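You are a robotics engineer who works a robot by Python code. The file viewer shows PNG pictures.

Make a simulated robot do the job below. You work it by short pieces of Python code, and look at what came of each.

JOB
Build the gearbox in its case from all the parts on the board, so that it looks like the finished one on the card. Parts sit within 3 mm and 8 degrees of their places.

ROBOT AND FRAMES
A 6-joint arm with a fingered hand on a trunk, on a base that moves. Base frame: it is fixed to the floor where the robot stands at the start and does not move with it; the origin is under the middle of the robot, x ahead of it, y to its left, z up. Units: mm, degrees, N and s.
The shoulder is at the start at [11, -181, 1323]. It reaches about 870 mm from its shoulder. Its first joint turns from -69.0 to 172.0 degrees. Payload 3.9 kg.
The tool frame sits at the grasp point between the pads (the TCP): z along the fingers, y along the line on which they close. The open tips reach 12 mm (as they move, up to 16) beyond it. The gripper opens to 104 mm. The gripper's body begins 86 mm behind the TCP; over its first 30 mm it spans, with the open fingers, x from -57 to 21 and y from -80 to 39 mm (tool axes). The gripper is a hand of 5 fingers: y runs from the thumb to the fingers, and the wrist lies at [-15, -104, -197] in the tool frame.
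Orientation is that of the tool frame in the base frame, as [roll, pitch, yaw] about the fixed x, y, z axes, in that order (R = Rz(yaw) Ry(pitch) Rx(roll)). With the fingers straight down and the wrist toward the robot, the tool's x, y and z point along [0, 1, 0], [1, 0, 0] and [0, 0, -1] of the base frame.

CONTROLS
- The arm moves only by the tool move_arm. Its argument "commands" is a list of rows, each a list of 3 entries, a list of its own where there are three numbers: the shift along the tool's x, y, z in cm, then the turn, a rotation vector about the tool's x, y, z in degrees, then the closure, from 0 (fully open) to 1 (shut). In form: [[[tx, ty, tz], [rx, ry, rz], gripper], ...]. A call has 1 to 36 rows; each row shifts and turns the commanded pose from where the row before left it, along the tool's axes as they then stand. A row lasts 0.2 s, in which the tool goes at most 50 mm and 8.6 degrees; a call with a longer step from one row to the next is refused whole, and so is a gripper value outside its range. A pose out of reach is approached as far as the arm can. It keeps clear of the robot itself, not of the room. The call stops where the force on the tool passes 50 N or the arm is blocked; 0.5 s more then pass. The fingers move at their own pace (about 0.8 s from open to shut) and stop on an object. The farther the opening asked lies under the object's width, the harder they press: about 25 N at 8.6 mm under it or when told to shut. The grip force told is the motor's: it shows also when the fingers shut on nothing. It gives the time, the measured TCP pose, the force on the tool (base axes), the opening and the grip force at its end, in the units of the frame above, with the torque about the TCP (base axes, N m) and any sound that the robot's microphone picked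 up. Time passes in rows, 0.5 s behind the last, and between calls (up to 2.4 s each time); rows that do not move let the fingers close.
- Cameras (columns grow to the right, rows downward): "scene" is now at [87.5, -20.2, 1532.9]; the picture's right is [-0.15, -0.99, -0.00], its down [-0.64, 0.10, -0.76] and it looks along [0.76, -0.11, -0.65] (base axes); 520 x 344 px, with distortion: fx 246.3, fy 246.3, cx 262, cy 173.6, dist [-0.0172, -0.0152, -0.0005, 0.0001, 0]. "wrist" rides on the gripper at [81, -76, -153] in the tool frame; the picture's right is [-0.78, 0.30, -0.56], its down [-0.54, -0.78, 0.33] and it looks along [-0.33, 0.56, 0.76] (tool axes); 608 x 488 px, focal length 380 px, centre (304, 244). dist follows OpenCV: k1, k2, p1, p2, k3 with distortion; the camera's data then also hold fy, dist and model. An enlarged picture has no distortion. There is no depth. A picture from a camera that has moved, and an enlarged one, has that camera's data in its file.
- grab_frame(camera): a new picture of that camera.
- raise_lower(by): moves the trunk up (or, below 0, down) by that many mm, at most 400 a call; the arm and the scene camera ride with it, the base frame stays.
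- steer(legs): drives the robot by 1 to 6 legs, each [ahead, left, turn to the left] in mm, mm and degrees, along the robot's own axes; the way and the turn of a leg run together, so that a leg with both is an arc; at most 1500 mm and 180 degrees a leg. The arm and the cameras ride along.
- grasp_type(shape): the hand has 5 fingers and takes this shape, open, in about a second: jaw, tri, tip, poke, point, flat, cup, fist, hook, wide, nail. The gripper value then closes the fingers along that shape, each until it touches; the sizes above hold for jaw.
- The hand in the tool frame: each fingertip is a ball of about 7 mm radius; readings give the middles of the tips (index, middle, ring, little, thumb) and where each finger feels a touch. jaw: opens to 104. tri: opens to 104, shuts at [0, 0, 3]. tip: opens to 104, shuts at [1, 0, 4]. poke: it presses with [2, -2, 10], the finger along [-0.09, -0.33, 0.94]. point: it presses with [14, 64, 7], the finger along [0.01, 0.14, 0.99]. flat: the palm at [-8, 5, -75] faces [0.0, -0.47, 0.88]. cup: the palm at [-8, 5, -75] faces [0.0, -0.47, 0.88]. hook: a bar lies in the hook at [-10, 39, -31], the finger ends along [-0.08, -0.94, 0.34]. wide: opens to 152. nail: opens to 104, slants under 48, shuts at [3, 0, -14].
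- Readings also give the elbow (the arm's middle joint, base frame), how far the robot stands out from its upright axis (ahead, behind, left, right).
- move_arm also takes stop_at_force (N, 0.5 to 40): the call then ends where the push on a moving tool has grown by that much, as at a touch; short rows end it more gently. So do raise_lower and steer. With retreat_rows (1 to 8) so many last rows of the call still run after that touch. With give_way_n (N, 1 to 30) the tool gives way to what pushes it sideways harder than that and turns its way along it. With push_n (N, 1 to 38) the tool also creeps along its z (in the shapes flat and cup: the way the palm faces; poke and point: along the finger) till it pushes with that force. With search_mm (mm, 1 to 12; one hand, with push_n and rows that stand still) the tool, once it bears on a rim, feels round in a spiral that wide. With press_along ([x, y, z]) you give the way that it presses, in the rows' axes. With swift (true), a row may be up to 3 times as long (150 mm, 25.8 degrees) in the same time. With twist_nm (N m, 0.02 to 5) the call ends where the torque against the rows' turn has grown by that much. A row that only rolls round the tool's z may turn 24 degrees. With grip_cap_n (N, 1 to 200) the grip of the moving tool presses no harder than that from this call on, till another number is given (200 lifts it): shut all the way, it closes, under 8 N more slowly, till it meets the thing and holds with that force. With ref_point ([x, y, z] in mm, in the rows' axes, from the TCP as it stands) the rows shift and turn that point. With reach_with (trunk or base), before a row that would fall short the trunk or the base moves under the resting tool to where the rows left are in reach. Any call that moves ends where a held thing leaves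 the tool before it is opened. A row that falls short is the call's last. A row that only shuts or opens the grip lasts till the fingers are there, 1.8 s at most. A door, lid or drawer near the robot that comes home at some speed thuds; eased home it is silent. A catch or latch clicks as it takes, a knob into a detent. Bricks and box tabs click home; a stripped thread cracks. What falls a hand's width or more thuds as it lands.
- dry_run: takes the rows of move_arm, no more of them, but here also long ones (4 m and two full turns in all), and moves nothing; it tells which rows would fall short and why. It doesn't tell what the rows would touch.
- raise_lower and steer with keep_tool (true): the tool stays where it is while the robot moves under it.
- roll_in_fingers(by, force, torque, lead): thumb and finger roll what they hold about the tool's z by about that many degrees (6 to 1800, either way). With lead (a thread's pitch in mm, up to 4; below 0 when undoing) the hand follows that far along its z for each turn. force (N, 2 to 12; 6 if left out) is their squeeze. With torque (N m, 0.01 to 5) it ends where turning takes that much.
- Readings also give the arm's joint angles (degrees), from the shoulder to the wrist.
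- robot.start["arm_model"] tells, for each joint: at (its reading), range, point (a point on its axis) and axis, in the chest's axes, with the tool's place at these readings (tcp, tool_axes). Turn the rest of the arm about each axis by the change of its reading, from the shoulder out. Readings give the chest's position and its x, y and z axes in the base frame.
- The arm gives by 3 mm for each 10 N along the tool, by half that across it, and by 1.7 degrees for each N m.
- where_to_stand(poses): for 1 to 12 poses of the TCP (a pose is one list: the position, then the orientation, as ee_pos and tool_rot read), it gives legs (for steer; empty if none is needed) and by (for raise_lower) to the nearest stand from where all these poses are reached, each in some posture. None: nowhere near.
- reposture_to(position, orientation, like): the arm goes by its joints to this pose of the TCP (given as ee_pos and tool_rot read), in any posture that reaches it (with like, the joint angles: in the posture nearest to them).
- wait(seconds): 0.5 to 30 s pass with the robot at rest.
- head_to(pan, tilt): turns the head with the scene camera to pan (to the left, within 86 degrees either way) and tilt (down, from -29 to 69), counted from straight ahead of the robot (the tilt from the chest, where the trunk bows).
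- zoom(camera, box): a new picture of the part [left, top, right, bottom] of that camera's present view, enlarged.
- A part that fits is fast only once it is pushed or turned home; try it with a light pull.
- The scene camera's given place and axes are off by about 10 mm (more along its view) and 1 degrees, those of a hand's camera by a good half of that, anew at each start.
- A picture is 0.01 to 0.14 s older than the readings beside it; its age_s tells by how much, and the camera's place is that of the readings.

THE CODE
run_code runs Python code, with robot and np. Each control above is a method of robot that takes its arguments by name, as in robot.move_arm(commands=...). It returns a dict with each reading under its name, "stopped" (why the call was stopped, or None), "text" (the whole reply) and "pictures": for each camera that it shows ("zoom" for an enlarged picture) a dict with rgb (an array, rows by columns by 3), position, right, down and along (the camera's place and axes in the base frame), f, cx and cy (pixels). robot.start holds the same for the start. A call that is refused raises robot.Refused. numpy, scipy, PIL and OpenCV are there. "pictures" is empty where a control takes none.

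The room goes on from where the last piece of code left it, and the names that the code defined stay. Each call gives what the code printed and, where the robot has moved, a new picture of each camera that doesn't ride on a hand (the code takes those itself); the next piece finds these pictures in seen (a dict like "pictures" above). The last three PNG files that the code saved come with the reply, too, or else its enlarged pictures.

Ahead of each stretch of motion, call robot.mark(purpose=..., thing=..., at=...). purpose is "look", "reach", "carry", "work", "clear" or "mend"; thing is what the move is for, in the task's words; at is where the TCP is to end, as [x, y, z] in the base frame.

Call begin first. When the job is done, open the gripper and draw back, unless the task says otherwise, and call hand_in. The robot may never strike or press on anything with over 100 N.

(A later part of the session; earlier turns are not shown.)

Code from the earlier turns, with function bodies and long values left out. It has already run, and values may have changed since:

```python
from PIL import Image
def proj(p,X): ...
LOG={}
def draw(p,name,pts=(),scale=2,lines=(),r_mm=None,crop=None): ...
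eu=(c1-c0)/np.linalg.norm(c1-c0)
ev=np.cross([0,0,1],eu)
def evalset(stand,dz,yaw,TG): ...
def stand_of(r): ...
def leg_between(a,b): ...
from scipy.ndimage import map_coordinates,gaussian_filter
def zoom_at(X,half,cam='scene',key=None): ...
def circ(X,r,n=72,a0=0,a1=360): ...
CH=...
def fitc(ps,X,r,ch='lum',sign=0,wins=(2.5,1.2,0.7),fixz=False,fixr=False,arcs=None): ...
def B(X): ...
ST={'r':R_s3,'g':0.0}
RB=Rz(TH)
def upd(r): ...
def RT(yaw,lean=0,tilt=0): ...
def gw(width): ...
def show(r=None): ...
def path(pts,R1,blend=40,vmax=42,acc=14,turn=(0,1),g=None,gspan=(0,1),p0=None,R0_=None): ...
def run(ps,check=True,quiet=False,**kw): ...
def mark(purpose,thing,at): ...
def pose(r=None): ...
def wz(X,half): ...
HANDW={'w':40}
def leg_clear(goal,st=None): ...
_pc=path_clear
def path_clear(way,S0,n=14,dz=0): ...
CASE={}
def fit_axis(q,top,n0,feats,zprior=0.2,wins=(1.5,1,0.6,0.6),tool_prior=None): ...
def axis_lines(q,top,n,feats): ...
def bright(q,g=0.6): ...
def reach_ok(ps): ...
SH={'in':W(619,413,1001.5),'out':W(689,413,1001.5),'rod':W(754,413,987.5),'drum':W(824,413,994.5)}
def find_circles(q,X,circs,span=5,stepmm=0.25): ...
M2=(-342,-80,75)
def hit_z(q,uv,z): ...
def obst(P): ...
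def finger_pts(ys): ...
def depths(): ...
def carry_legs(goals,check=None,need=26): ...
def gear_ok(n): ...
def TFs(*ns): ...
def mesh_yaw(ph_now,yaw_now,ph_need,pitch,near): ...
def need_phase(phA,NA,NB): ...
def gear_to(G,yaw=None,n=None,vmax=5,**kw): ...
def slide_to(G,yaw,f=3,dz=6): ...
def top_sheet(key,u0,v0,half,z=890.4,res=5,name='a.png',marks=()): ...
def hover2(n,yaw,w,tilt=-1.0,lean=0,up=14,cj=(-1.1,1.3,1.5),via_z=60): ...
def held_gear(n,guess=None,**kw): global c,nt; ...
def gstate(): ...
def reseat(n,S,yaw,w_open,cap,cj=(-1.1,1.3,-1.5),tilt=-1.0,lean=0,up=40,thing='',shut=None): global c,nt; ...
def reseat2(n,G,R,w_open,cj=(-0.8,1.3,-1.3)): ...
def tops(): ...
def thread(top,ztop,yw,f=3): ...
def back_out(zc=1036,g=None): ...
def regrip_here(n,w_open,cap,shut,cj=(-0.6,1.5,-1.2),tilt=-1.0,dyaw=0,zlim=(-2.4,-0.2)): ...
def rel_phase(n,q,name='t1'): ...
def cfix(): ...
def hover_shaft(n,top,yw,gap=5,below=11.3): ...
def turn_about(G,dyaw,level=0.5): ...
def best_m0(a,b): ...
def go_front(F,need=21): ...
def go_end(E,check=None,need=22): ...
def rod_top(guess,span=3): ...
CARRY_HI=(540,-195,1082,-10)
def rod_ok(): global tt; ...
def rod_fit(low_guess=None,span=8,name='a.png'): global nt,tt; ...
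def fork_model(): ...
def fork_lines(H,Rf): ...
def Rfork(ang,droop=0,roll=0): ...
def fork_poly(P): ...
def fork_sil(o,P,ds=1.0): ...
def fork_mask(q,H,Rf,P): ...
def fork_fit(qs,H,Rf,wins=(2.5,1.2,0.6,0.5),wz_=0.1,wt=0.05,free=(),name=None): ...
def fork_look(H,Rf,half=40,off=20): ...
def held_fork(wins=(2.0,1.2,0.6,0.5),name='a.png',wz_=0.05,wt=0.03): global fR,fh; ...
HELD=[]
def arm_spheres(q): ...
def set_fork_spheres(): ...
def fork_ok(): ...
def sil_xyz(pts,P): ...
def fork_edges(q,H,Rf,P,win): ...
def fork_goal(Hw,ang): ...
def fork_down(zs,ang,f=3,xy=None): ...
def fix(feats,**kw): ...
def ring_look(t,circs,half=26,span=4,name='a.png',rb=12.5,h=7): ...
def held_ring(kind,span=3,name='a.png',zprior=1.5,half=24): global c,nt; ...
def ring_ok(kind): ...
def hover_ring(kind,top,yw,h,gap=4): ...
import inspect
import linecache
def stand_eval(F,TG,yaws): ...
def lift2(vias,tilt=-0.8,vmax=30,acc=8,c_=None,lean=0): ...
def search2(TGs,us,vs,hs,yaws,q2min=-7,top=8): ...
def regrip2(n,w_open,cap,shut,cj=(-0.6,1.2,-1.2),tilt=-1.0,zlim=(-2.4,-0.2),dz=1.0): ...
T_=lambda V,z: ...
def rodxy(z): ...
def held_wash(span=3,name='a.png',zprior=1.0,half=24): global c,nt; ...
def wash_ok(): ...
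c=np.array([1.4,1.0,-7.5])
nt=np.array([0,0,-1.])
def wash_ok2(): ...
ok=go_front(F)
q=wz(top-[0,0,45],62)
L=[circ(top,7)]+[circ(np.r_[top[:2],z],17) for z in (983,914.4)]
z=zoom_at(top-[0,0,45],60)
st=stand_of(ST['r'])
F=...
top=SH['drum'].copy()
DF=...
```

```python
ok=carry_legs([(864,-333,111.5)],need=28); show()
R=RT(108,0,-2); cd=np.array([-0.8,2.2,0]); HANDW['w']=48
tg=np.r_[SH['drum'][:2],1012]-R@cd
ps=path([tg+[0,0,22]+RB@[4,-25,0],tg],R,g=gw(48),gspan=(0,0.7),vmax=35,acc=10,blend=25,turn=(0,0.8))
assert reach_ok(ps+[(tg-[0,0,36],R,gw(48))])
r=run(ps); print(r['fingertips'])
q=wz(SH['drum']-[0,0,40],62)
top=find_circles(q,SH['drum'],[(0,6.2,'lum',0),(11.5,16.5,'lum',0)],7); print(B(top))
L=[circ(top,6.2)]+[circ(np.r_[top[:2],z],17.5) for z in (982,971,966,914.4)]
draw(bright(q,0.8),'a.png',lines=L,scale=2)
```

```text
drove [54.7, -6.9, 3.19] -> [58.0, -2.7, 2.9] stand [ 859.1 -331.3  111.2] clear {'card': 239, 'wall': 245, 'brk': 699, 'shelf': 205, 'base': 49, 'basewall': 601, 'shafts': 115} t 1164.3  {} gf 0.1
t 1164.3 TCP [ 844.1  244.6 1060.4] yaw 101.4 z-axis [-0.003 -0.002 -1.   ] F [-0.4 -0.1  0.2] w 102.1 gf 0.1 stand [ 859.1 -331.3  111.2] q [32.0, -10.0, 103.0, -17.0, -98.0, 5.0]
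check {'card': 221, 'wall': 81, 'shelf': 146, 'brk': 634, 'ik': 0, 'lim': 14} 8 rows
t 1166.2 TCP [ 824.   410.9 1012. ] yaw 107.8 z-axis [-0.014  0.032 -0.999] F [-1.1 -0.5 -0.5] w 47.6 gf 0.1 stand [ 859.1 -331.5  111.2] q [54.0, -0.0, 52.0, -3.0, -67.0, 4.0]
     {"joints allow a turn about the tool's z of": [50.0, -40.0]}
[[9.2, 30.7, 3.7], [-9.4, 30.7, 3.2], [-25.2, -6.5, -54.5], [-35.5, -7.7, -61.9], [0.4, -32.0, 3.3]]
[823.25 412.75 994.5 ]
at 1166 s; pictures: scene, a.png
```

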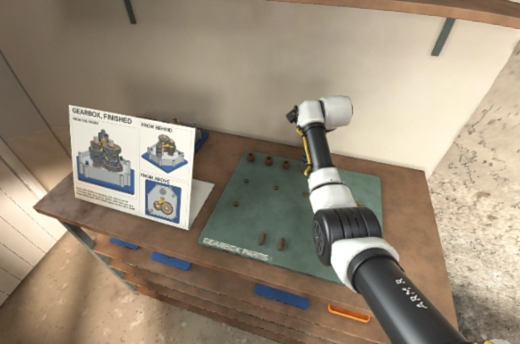

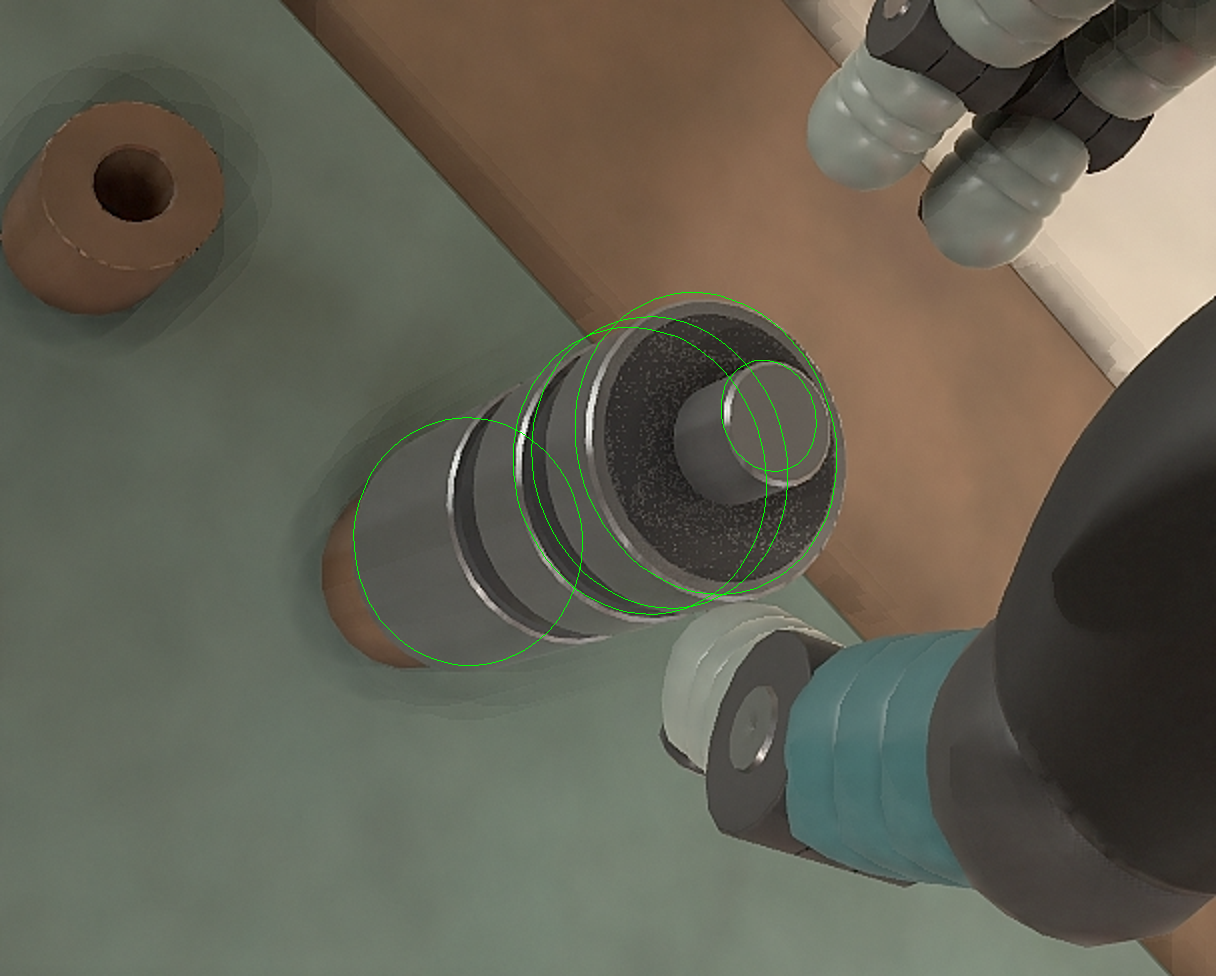

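```python
qa=wz(SH['drum']-[0,0,12],26); qb=wz(SH['drum']-[0,0,42],56)
t0=top+RB@[1.0,0,0]
f=fitc([qa],t0,6.3,'lum',0,wins=(0.8,0.5,0.4),fixz=True); print('pin flat',B(f[0]).round(2),f[1:]); t0=f[0]
for z in (981.5,982.5,983.5):
    f=fitc([qa],np.r_[t0[:2],z],15,'lum',1,wins=(1.0,0.6),fixz=True); print('dark disc',B(f[0]).round(2),f[1:])
LOG['dq']=qb
draw(bright(qa,0.8),'a.png',lines=[circ(t0,6.3),circ(t0-[0,0,0.7],7),circ(t0-[0,0,12],7),circ(t0-[0,0,12],15),circ(t0-[0,0,12],16.2),circ(t0-[0,0,12.8],17)],scale=2)
draw(bright(qb,0.8),'b.png',lines=[circ(t0-[0,0,d],17) for d in (12.8,23,29,42,48,80)]+[(circ(np.r_[t0[:2],890.4],12.5),(255,0,0))],scale=2)
```

```text
pin flat [824.55 412.87 994.5 ] (np.float64(7.000845081202494), 0.018572113580207272, [77])
dark disc [824.91 413.75 981.5 ] (np.float64(15.599679709175591), 0.022250323109948233, [88])
dark disc [824.63 413.16 982.5 ] (np.float64(15.511418084931238), 0.023305930497302008, [88])
dark disc [824.35 412.56 983.5 ] (np.float64(15.422492213673545), 0.024405130973725875, [89])
at 1166 s; pictures: a.png, b.png
```

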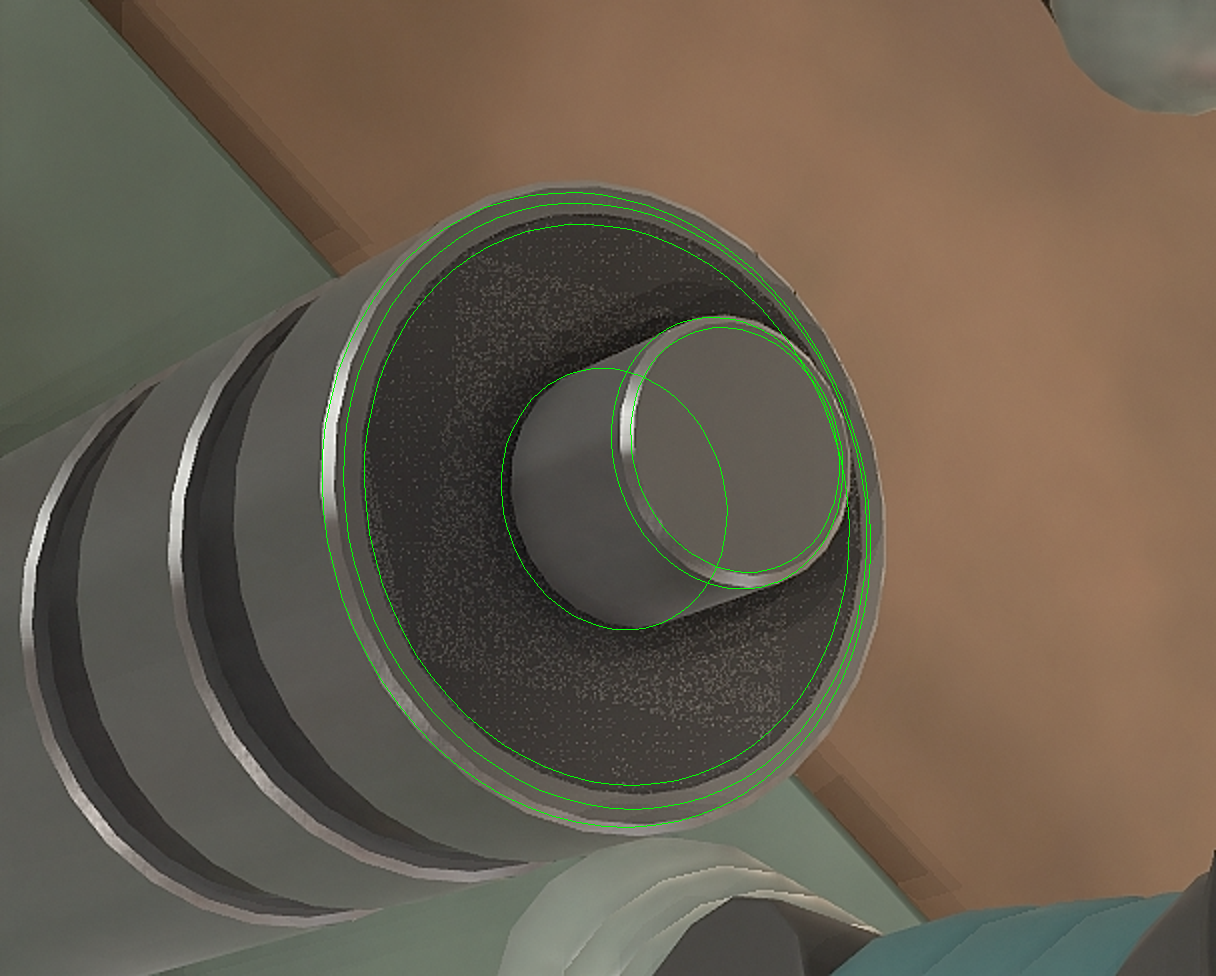

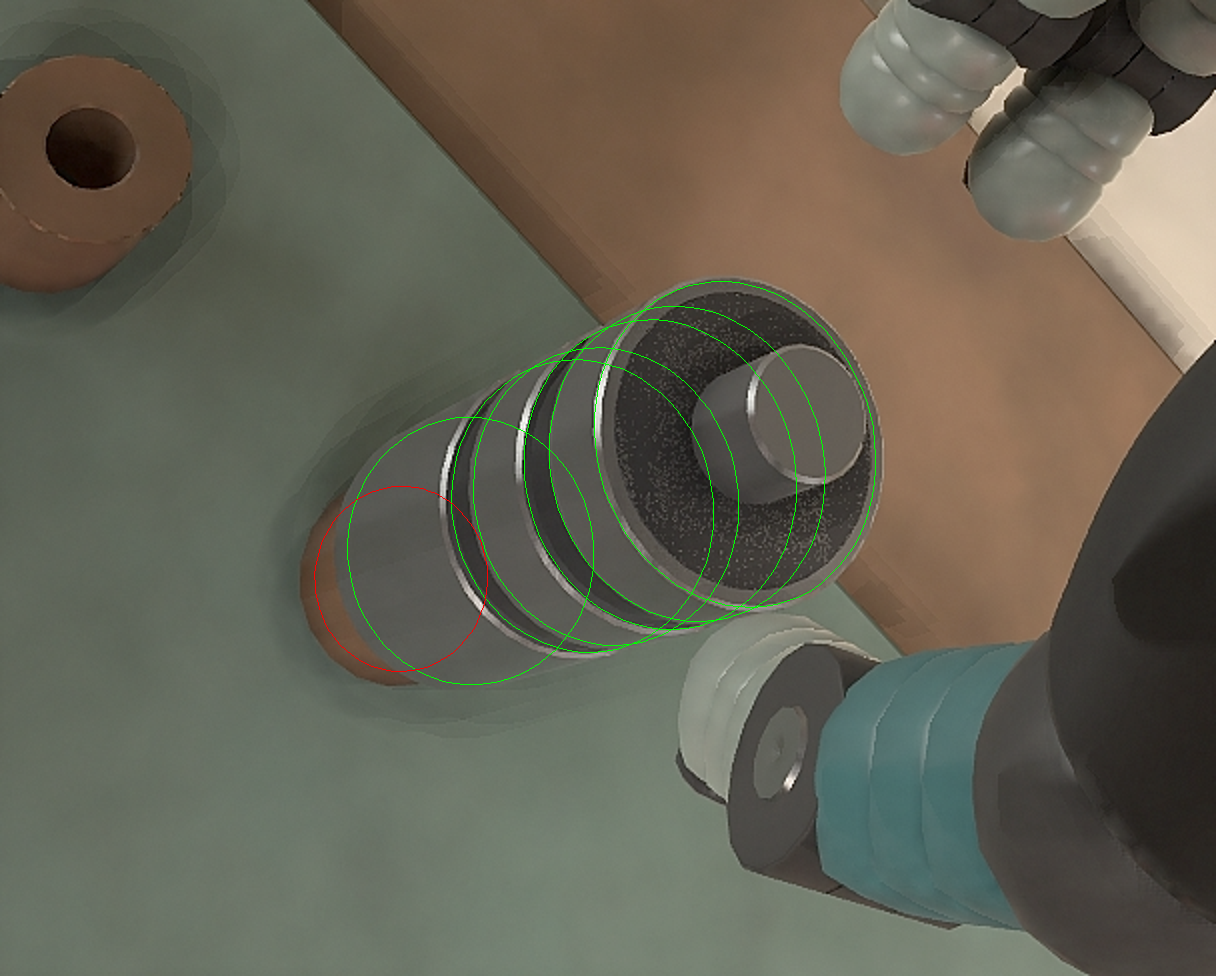

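```python
def scan_depth(q,top,n,r_,dr,arc=60,ch='lum'):
    a=q['position']-top; a-=n*(a@n); a/=np.linalg.norm(a); b=np.cross(n,a); an=np.radians(np.linspace(-arc,arc,41)); D=np.cos(an)[:,None]*a+np.sin(an)[:,None]*b
    ds=np.arange(dr[0],dr[1],0.1); I=gaussian_filter(np.log(q['rgb'].astype(float)+8),(0.7,0.7,0))
    uv=proj(q,(top-n*ds[:,None,None]+r_*D[None]).reshape(-1,3)); V=np.stack([map_coordinates(I[...,k],[uv[:,1],uv[:,0]],order=1) for k in range(3)],1).reshape(len(ds),-1,3)
    g=np.linalg.norm(np.gradient(V,axis=0),axis=2).mean(1)
    from scipy.signal import find_peaks
    pk,_=find_peaks(g,prominence=0.15*g.max()); return [(round(float(ds[i]),1),round(float(g[i]),3)) for i in pk]
for rb in (17.4,17.5,17.6):
    F_=[('c',0,15.5,'lum',1,-140,140),('s',2,9,rb,'lum',0,-1),('s',20,29,rb,'lum',0,-1),('s',40,66,rb,'lum',0,-1),('s',40,66,rb,'lum',0,1)]
    tb,n,e=fit_axis(qb,t0-[0,0,11.7],np.array([0,0,1.]),F_,zprior=1,wins=(1.0,0.7,0.5)); print(rb,B(tb).round(2),np.degrees(RB.T@n)[:2].round(2),e)
tb1,n1,e=fit_axis(qa,t0-[0,0,11.7],np.array([0,0,1.]),[('c',0,15.5,'lum',1,-140,140)],zprior=0.1,wins=(0.7,0.5)); print('disc only',B(tb1).round(2),np.degrees(RB.T@n1)[:2].round(2),e)
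F_=[('c',0,15.5,'lum',1,-140,140),('s',2,9,17.5,'lum',0,-1),('s',20,29,17.5,'lum',0,-1),('s',40,66,17.5,'lum',0,-1),('s',40,66,17.5,'lum',0,1)]
tb,n,e=fit_axis(qb,t0-[0,0,11.7],np.array([0,0,1.]),F_,zprior=1,wins=(1.0,0.7,0.5))
for nn in (n,n1,np.array([0,0,1.])): print(scan_depth(qb,tb,nn,17.5,(-1,76)))
draw(bright(qb,0.8),'b.png',lines=axis_lines(qb,tb,n,F_),scale=2)
```

```text
17.4 [825.07 413.68 982.58] [-1.97 -4.73] [(55, 0.01, 0.19), (30, -0.19, 0.19), (25, 0.19, 0.19), (19, -0.01, 0.27), (20, 0.02, 0.15)]
17.5 [825.12 413.71 982.65] [-2.14 -5.2 ] [(54, 0.02, 0.16), (30, -0.25, 0.25), (24, 0.16, 0.16), (18, -0.0, 0.26), (21, 0.03, 0.14)]
17.6 [825.39 413.77 981.97] [-0.21 -3.14] [(47, -0.11, 0.29), (30, -0.06, 0.06), (30, -0.18, 0.3), (28, 0.02, 0.1), (19, -0.02, 0.13)]
disc only [824.55 412.98 982.8 ] [0.22 0.16] [(56, -0.01, 0.02)]
[(0.8, 0.053), (13.2, 0.056), (21.6, 0.112), (39.6, 0.04), (48.0, 0.086)]
[(0.7, 0.102), (2.3, 0.074), (12.2, 0.074), (18.7, 0.16), (32.3, 0.056), (38.7, 0.134)]
[(0.6, 0.099), (2.2, 0.074), (12.2, 0.072), (18.8, 0.146), (32.5, 0.051), (39.0, 0.112)]
at 1166 s; pictures: b.png
```

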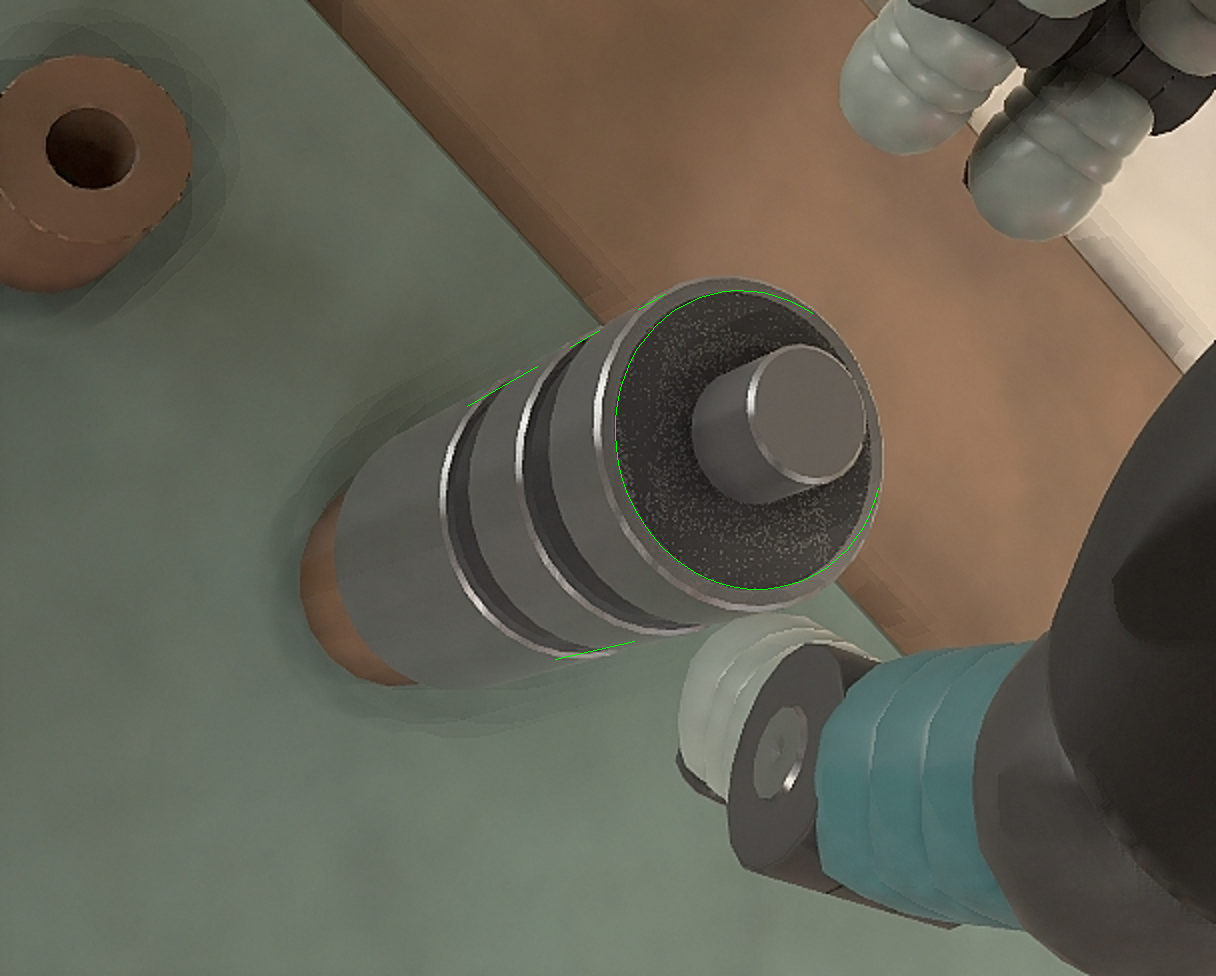

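```python
zv=np.array([0,0,1.])
print(scan_depth(qb,tb1,zv,17.5,(-1,80)))
for d,ch,sg in ((11.5,'lum',0),(17.9,'lum',0),(31.3,'lum',0),(37.8,'lum',0),(71,'red',0)):
    X=tb1-[0,0,d]; a=qb['position']-X; a0=np.degrees(np.arctan2(a@ev,a@eu))
    best=[]
    for dd in np.arange(-4,4.01,0.1):
        Xd=X-[0,0,dd]
        best.append(dd)
F2=[('c',0,15.5,'lum',1,-140,140),('c',11.4,17.5,'lum',0,-65,65),('c',31.3,17.5,'lum',0,-65,65),('c',71,17.5,'red',0,-45,45)]
draw(bright(qb,0.8),'b.png',lines=axis_lines(qb,tb1,zv,F2),scale=2)
print(scan_depth(qb,tb1,zv,17.5,(60,80),arc=45))
```

```text
[(0.6, 0.106), (10.6, 0.093), (17.0, 0.167), (18.8, 0.091), (30.8, 0.072), (37.0, 0.146), (38.9, 0.079)]
[(72.3, 0.017)]
at 1166 s; pictures: b.png
```

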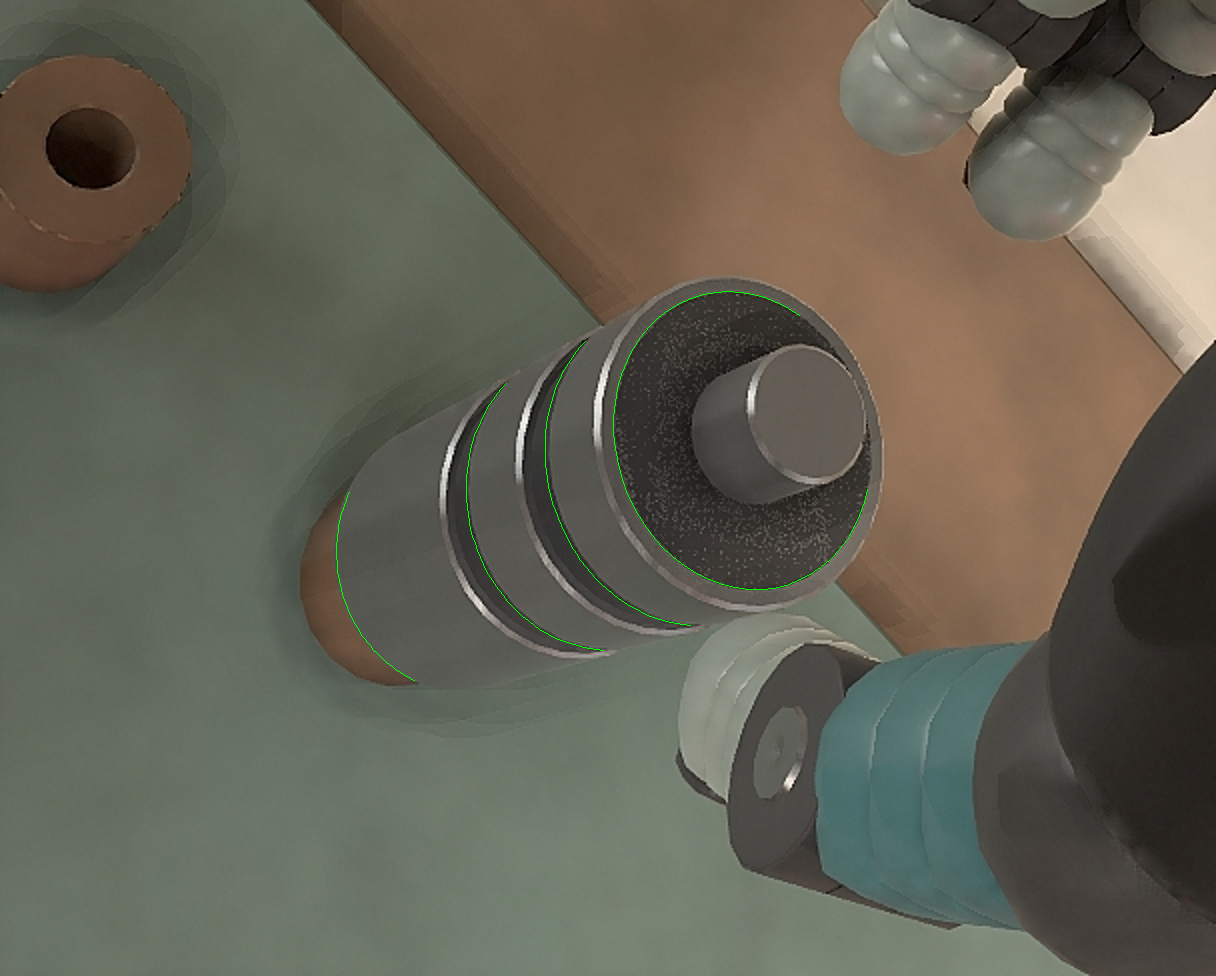

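```python
DRF=[('c',0,15.5,'lum',1,-140,140),('c',10.6,17.5,'lum',0,-55,55),('c',30.8,17.5,'lum',0,-60,60),('c',72.3,17.5,'red',0,-45,45)]
def held_drum(feats=None,span=0,zprior=0.3,name='a.png',wins=(1.0,0.7,0.5),half=54):
    global c,nt
    feats=feats or DRF; p_,R_=pose(); X=p_+R_@c; n=R_@nt; q=wz(X-n*36,half)
    if span: X=find_circles(q,X,[(0,15.5,'lum',1)],span,0.2)
    X,n1,e=fit_axis(q,X,n,feats[:1],zprior=zprior,wins=(1.0,0.7,0.5))
    X,n,e=fit_axis(q,X,n1,feats,zprior=zprior,wins=wins); c=R_.T@(X-p_); nt=R_.T@n
    print('drum: tool',c.round(2),'bench',B(X).round(2),'lean',np.degrees(RB.T@n)[:2].round(2),'disc only',np.degrees(RB.T@n1)[:2].round(2),'in tool',np.degrees(nt[:2]).round(1),e)
    if name: draw(bright(q,0.75),name,lines=axis_lines(q,X,n,feats),scale=2)
    return X,n,q
R=RT(108,0,-1); cd=np.array([-0.8,2.1,-8.7]); tg=tb1-R@cd
r=run(path([np.r_[tg[:2],1000],tg],R,g=gw(45),vmax=12,acc=5,blend=8),stop_at_force=4)
p_,R_=pose(); c=R_.T@(tb1-p_); nt=R_.T@zv; X,n,q=held_drum(span=4); print(r['fingertips'],r.get('touch'))
```

```text
check {'card': 223, 'wall': 80, 'shelf': 160, 'brk': 634, 'ik': 0, 'lim': 23} 5 rows
t 1168.3 TCP [824.1 411.2 974. ] yaw 108.2 z-axis [-0.003  0.019 -1.   ] F [ 0.5 -0.3  0.6] w 46.3 gf 0.2 stand [ 859.1 -331.5  111.2] q [54.0, 0.0, 46.0, -3.0, -61.0, 4.0]
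     {"joints allow a turn about the tool's z of": [40.0, -30.0]}
drum: tool [ 0.51  1.75 -8.78] bench [823.09 412.52 982.81] lean [-1.18 -0.45] disc only [-1.08 -0.05] in tool [1.1 1. ] [(38, 0.02, 0.13), (11, -0.02, 0.23), (16, -0.06, 0.22), (18, -0.0, 0.04)]
[[9.4, 30.9, 3.6], [-8.9, 30.0, 4.4], [-25.2, -6.5, -54.5], [-35.5, -7.7, -61.9], [0.8, -30.7, 2.6]] None
at 1168 s; pictures: scene, a.png
```

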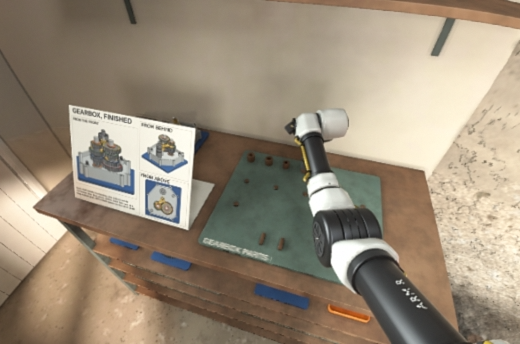

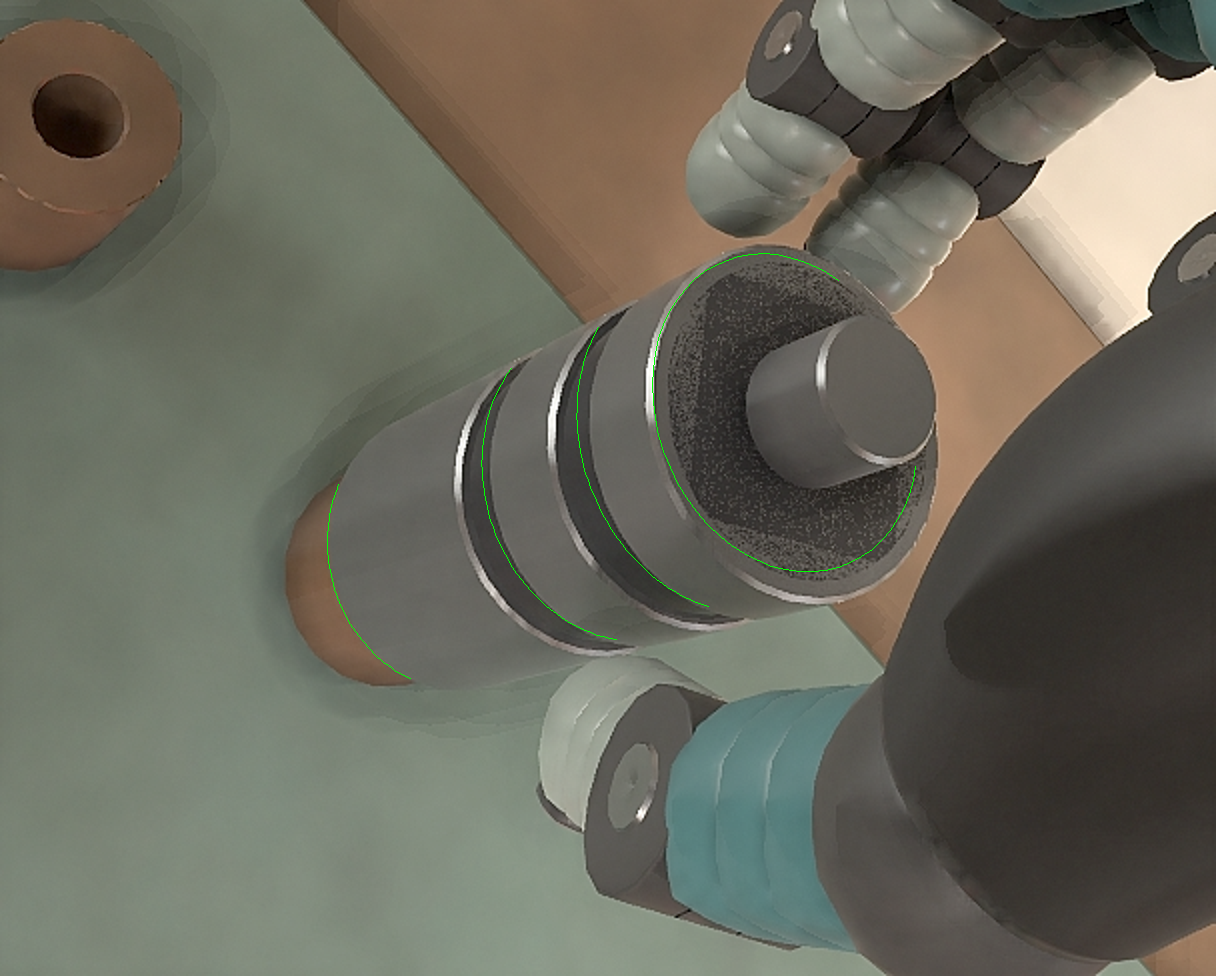

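```python
print('16.7',scan_depth(qb,tb1,zv,16.7,(-2,42),arc=50)); print('17.5',scan_depth(qb,tb1,zv,17.5,(-2,42),arc=50))
print('6.35',scan_depth(qa,tb1,zv,6.35,(-14,-8),arc=60)); print('7',scan_depth(qa,tb1,zv,7.0,(-14,3),arc=60))
def drum_score(I,q,X,n,feats):
    a=q['position']-X; a-=n*(a@n); a/=np.linalg.norm(a); b=np.cross(n,a); s=0
    for _,dp,r_,ch,sg,a0,a1 in feats:
        an=np.radians(np.linspace(a0,a1,24)); D=np.cos(an)[:,None]*a+np.sin(an)[:,None]*b; v=[]
        for dr in (-0.25,0.25):
            uv=proj(q,X-n*dp+(r_+dr)*D); v.append(map_coordinates(I[ch],[uv[:,1],uv[:,0]],order=1,mode='nearest'))
        d=v[1]-v[0]; d=np.abs(d) if sg==0 else np.maximum(sg*d,0); s+=np.sqrt(d).mean()
    return s
```

```text
16.7 [(0.6, 0.11), (2.2, 0.092), (12.3, 0.089), (18.8, 0.188), (20.6, 0.08), (32.6, 0.069), (38.9, 0.146), (40.6, 0.079)]
17.5 [(-1.0, 0.111), (0.6, 0.107), (10.7, 0.099), (17.0, 0.175), (18.7, 0.091), (30.8, 0.075), (37.0, 0.152), (38.8, 0.091)]
6.35 [(-11.8, 0.145), (-10.5, 0.165)]
7 [(-13.0, 0.095), (-11.6, 0.236), (-0.5, 0.281)]
at 1168 s; pictures: none, as the robot has not moved
```

```python
DRF=[('c',-11.7,6.3,'lum',0,-100,100),('c',-11.2,6.8,'lum',0,-90,90),('c',0,17.0,'lum',0,-100,100),('c',0.6,17.5,'lum',0,-80,80),('c',10.7,17.5,'lum',-1,-55,55),('c',18.1,17.0,'lum',1,-55,55),('c',30.8,17.5,'lum',-1,-60,60),('c',38.2,17.0,'lum',1,-60,60),('c',72.3,17.5,'red',0,-45,45)]
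from scipy.optimize import minimize
def drum_fit(q,X,n,feats=None,span=3,lspan=2.5,zprior=0.3):
    feats=feats or DRF; I={ch:gaussian_filter(CH[ch](q['rgb'].astype(float)),1.0) for ch in {f[3] for f in feats}}
    top_f=[f for f in feats if f[1]<1]; g=np.arange(-span,span+1e-6,0.25)
    if span: X=max((X+a*eu+b*ev for a in g for b in g),key=lambda Y:drum_score(I,q,Y,n,top_f))
    g=np.radians(np.arange(-lspan,lspan+1e-6,0.25)); un=lambda v:v/np.linalg.norm(v)
    if lspan: n=max((un(n+a*eu+b*ev) for a in g for b in g),key=lambda m:drum_score(I,q,X,m,feats))
    return fit_axis(q,X,n,feats,zprior=zprior,wins=(0.4,0.35,0.3))
X,n,e=drum_fit(qb,tb1+RB@[1,1,0],zv); print(B(X).round(2),B(tb1).round(2),np.degrees(RB.T@n)[:2].round(2),[a[1:] if a else None for a in e])
def held_drum(feats=None,span=3,lspan=2.5,zprior=0.3,name='a.png',half=54):
    global c,nt
    feats=feats or DRF; p_,R_=pose(); X=p_+R_@c; n=R_@nt; q=wz(X-n*34,half)
    X,n,e=drum_fit(q,X,n,feats,span,lspan,zprior); c=R_.T@(X-p_); nt=R_.T@n
    print('drum: tool',c.round(2),'bench',B(X).round(2),'lean',np.degrees(RB.T@n)[:2].round(2),'in tool',np.degrees(nt[:2]).round(1),[a[2] if a else None for a in e])
    if name: draw(bright(q,0.75),name,lines=axis_lines(q,X,n,feats),scale=2)
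    return X,n,q
p_,R_=pose(); c=R_.T@(tb1-p_); nt=R_.T@zv; X,n,q=held_drum()
```

```text
[824.49 412.98 982.81] [824.55 412.98 982.8 ] [ 0.14 -0.19] [(0.08, 0.08), (0.02, 0.06), (-0.02, 0.02), (-0.02, 0.02), (-0.02, 0.02), (0.02, 0.02), (0.02, 0.02), (0.02, 0.02), (-0.02, 0.02)]
drum: tool [-0.92  1.67 -8.81] bench [824.47 412.89 982.85] lean [ 0.06 -0.1 ] in tool [-0.2  1. ] [0.06, 0.06, 0.03, 0.03, 0.06, 0.02, 0.03, 0.06, 0.06]
at 1168 s; pictures: a.png
```

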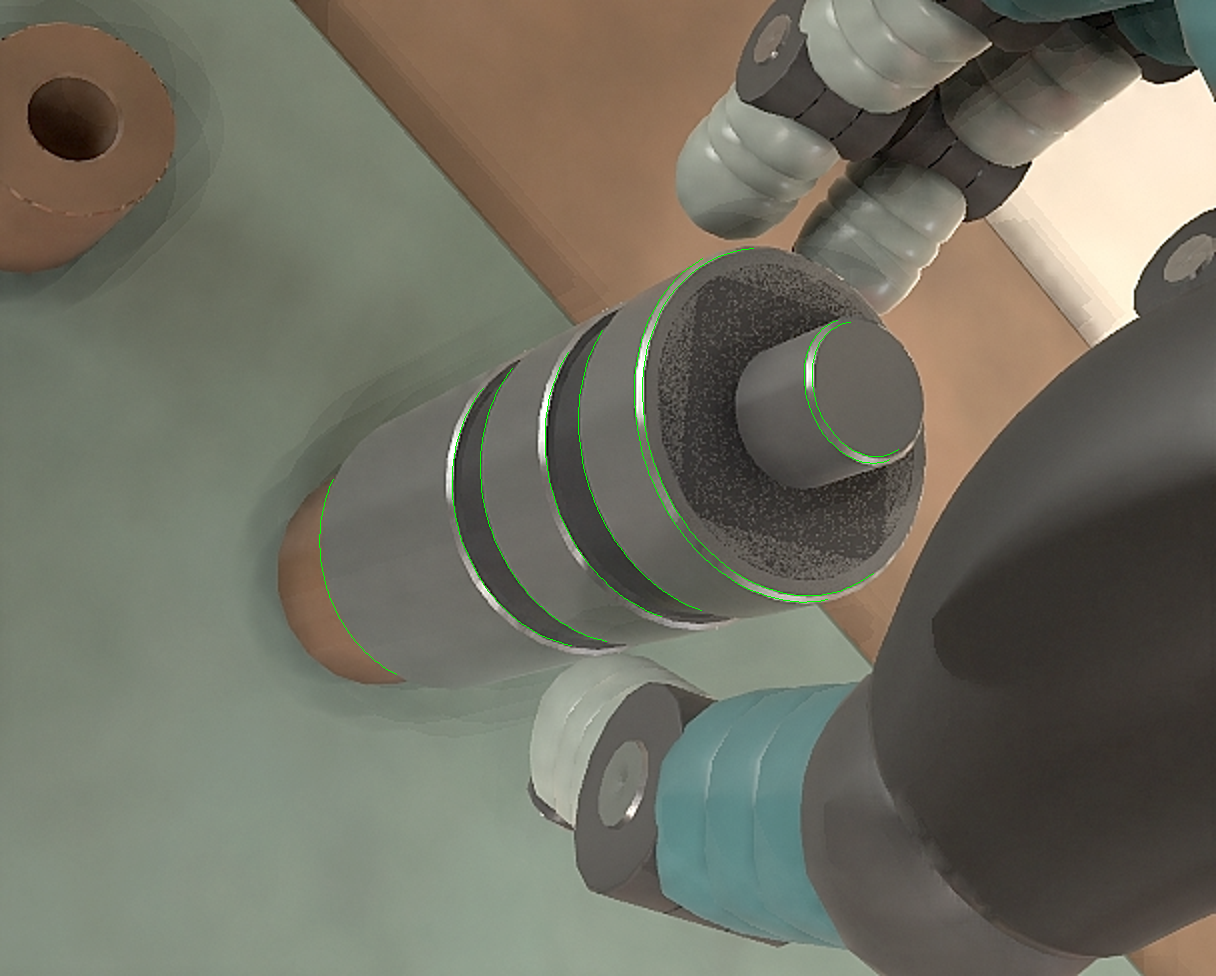

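```python
p_,R_=pose(); r=run([(p_,R_,gw(16))],grip_cap_n=20); print(r['fingertips']); HANDW['w']=28
X,n,q=held_drum(name=None); t_=r.get('touch'); assert t_ and t_[0] and t_[1] and t_[4]
mark('carry','shift drum',np.r_[CASE['drum'][:2],980])
p0,R0_=pose(); r=run([(p0+[0,0,z],R0_,ST['g']) for z in (3,9,17,26,34,38)]+[(p0+[0,0,38],R0_,ST['g'])]*2,stop_at_force=14); print(r['fingertips'])
X,n,q=held_drum()
z=zoom_at(X-n*55,55); draw(bright(z,0.7),'s.png',lines=[circ(X-n*72.3,17.5),circ(X-n*91,6.8)],scale=3)
```

```text
check {'card': 222, 'wall': 80, 'shelf': 191, 'brk': 639, 'ik': 0, 'lim': 23} 1 rows
t 1170.5 TCP [824.4 411.8 974.2] yaw 108.2 z-axis [-0.004  0.017 -1.   ] F [-0.6 -0.1 -0.2] w 26.2 gf 20.1 stand [ 859.1 -331.5  111.2] q [54.0, 0.0, 46.0, -3.0, -61.0, 4.0]
     {'mean force': [-0.29, -0.07, -0.08], 'touch': [[8.0, 16.2, 3.4], [-6.4, 14.8, 3.5], None, None, [-0.6, -17.1, 3.3]], "joints allow a turn about the tool's z of": [50.0, -30.0]}
[[9.4, 20.1, 4.6], [-8.6, 19.7, 3.0], [-25.0, -5.5, -65.1], [-37.1, -5.7, -69.2], [0.3, -21.9, 3.2]]
drum: tool [-1.66  1.76 -8.92] bench [825.46 413.79 983.15] lean [0.49 0.18] in tool [-0.6  1. ] [0.06, 0.06, 0.02, 0.02, 0.04, 0.02, 0.06, 0.06, 0.02]
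check {'card': 223, 'wall': 80, 'shelf': 153, 'brk': 632, 'ik': 0, 'lim': 23} 8 rows
t 1172.8 TCP [ 825.   412.4 1013.2] yaw 108.1 z-axis [-0.002  0.018 -1.   ] F [ 0.9  0.  -2.7] w 26.1 gf 19.8 stand [ 859.1 -331.5  111.2] q [55.0, 0.0, 51.0, -3.0, -67.0, 4.0]
     {'mean force': [0.1, -0.31, -2.84], 'touch': [[8.3, 16.0, 5.1], [-7.1, 14.9, 2.8], None, None, [-1.0, -16.8, 4.1]], "joints allow a turn about the tool's z of": [50.0, -40.0]}
[[9.4, 20.1, 4.6], [-8.6, 19.7, 3.0], [-25.2, -4.7, -64.7], [-37.1, -5.7, -69.2], [0.3, -21.9, 3.2]]
drum: tool [-1.34  1.7  -8.98] bench [ 825.74  414.31 1022.21] lean [-0.76 -0.38] in tool [0.6 0.9] [0.06, 0.06, 0.02, 0.02, 0.06, 0.04, 0.02, 0.06, 0.06]
at 1173 s; pictures: scene, a.png, s.png
```

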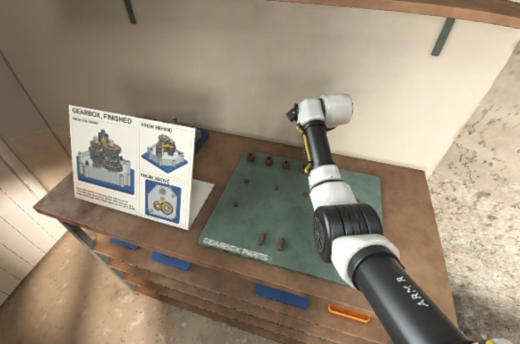

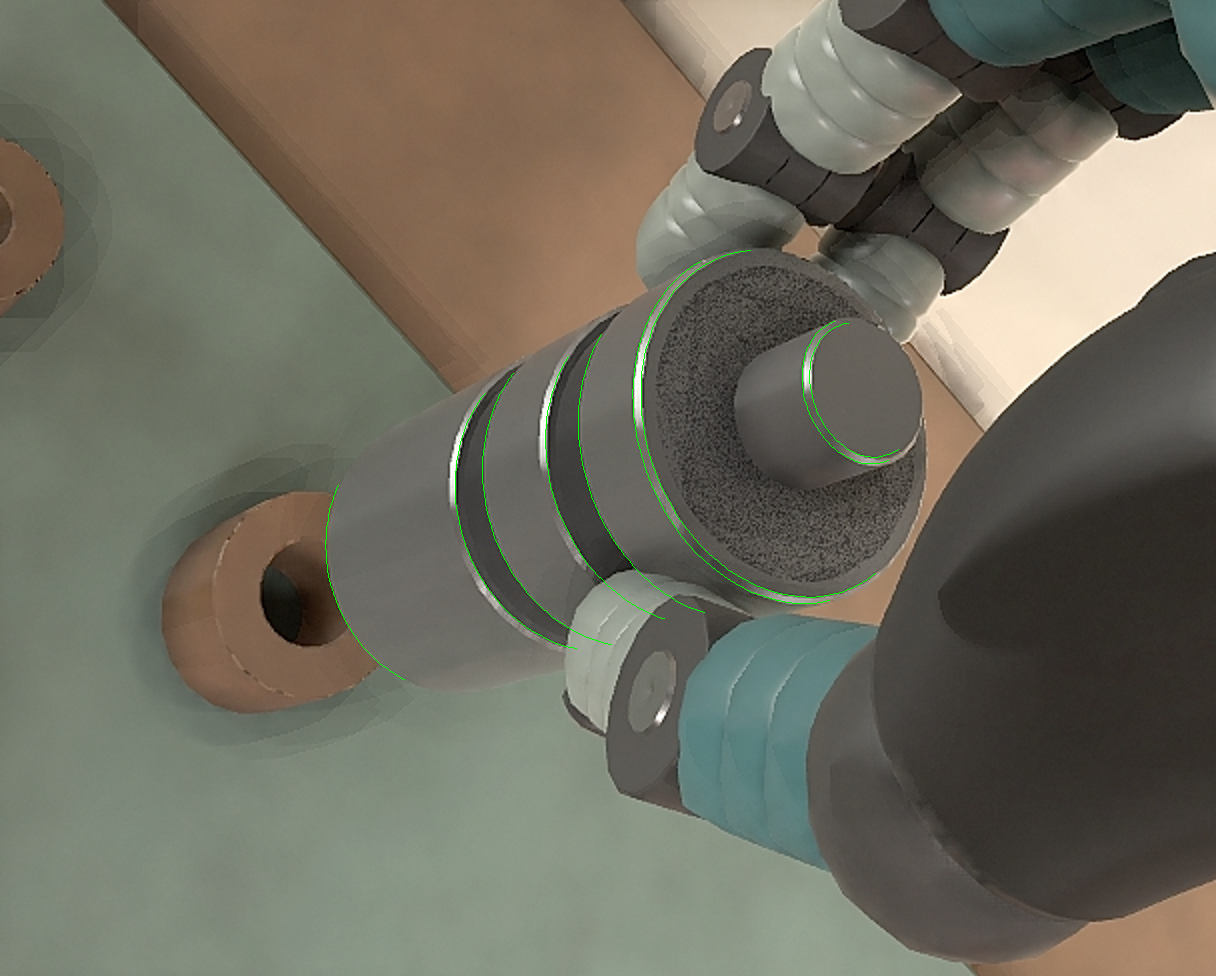

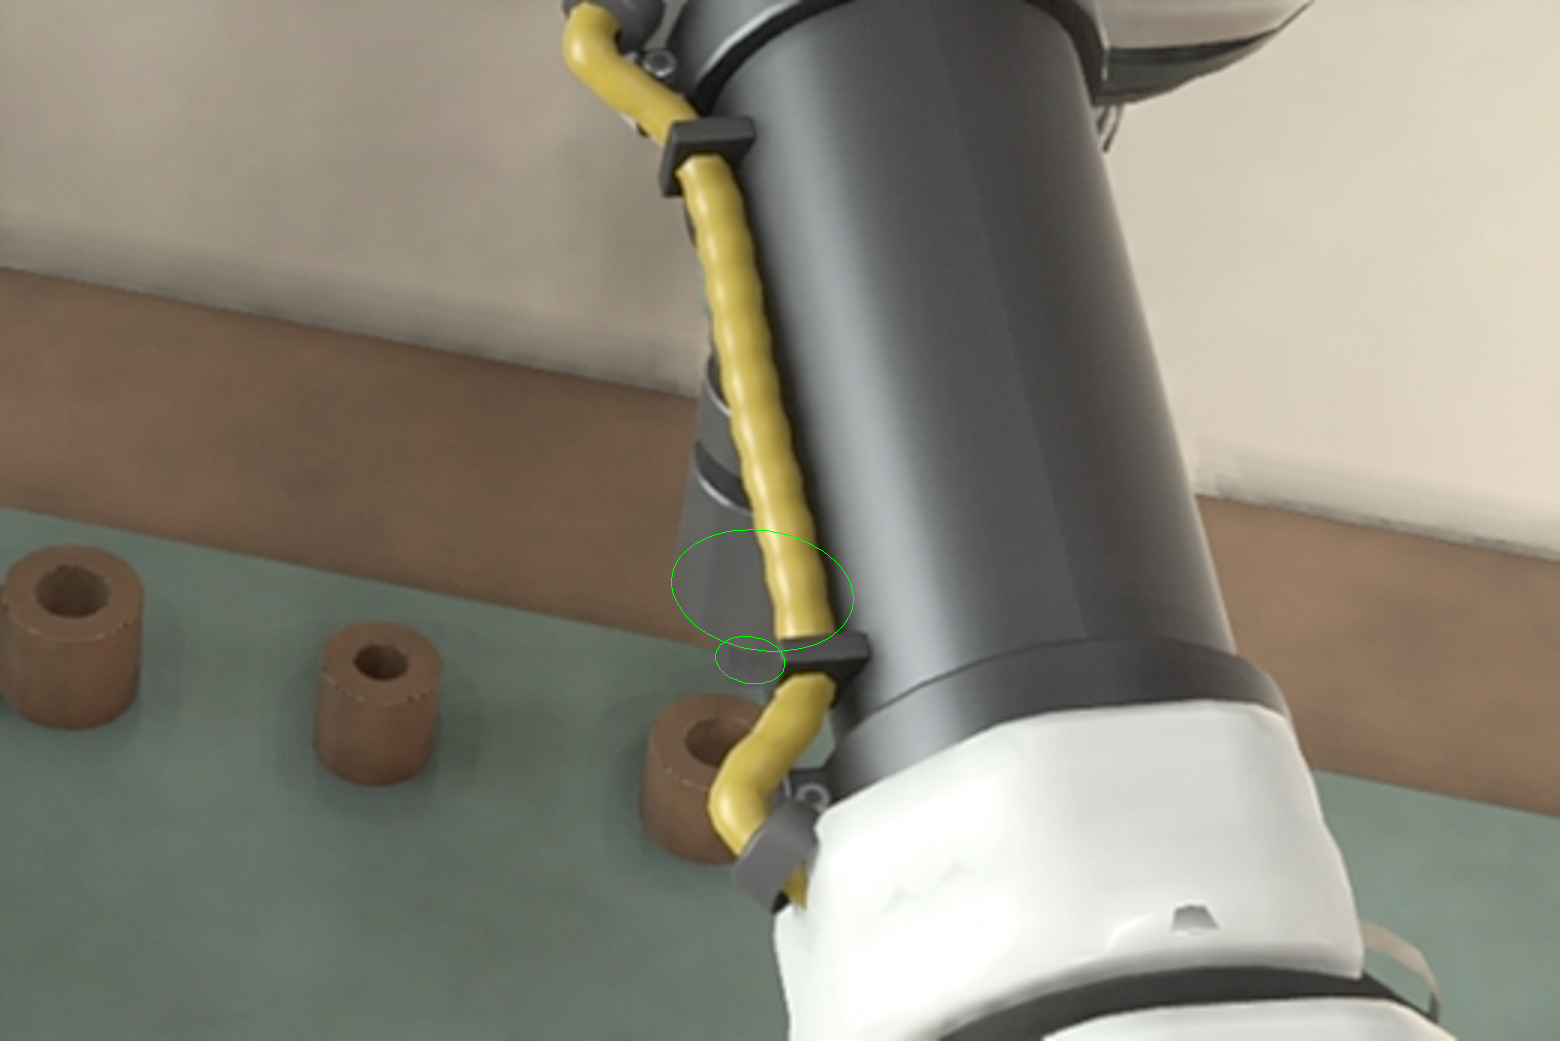

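```python
LD=92.0
HELD[:]=[np.array([0,1,z,18.5]) for z in (5,25,48)]+[np.array([0,1,77,8.])]
r=lift2([([[0,-5,40]],(0.25,1))],tilt=-1,vmax=30,acc=8,c_=CARRY_HI); X,n,q=held_drum(feats=DRF[:-1]+[('c',72.3,17.5,'lum',0,-45,45)])
m=best_m0(stand_of(ST['r']),M2); E=(-338,228,36.5); print(m,leg_clear(m)[0],leg_clear(M2,np.array(m))[0],leg_clear(E,np.array(M2,float))[0])
z=zoom_at(X-n*55,55); draw(bright(z,0.7),'s.png',lines=[circ(X-n*72.3,17.5),circ(X-n*LD,6.8)],scale=2)
```

```text
via [[0, -5, 40]] (0.25, 1)
check {'card': 225, 'wall': 80, 'shelf': 120, 'brk': 631, 'ik': 0, 'lim': 13} 10 rows
t 1175.5 TCP [ 846.2  242.  1082.2] yaw 101.1 z-axis [-0.002  0.017 -1.   ] F [ 0.8  0.4 -3.8] w 25.5 gf 19.6 stand [ 859.1 -331.5  111.2] q [34.0, -11.0, 105.0, -18.0, -100.0, 4.0]
     {'touch': [[7.1, 16.0, 3.6], [-7.1, 14.7, 4.5], None, None, [-1.0, -17.2, 2.7]], "joints allow a turn about the tool's z of": [10.0, -80.0]}
drum: tool [-1.57  1.49 -8.97] bench [ 847.46  243.58 1091.2 ] lean [-0.14  0.06] in tool [0.  1.1] [0.07, 0.06, 0.02, 0.06, 0.06, 0.06, 0.02, 0.05, 0.03]
(np.float64(-335.0), np.float64(-600.0), np.float64(78.0)) {'card': 62, 'wall': 247, 'brk': 539, 'shelf': 197, 'base': 47, 'basewall': 69, 'shafts': 131} {'card': 66, 'wall': 104, 'brk': 158, 'shelf': 94, 'base': 67, 'basewall': 61, 'shafts': 562} {'card': 108, 'wall': 90, 'brk': 70, 'shelf': 78, 'base': 54, 'basewall': 38, 'shafts': 349}
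at 1175 s; pictures: scene, a.png, s.png
```

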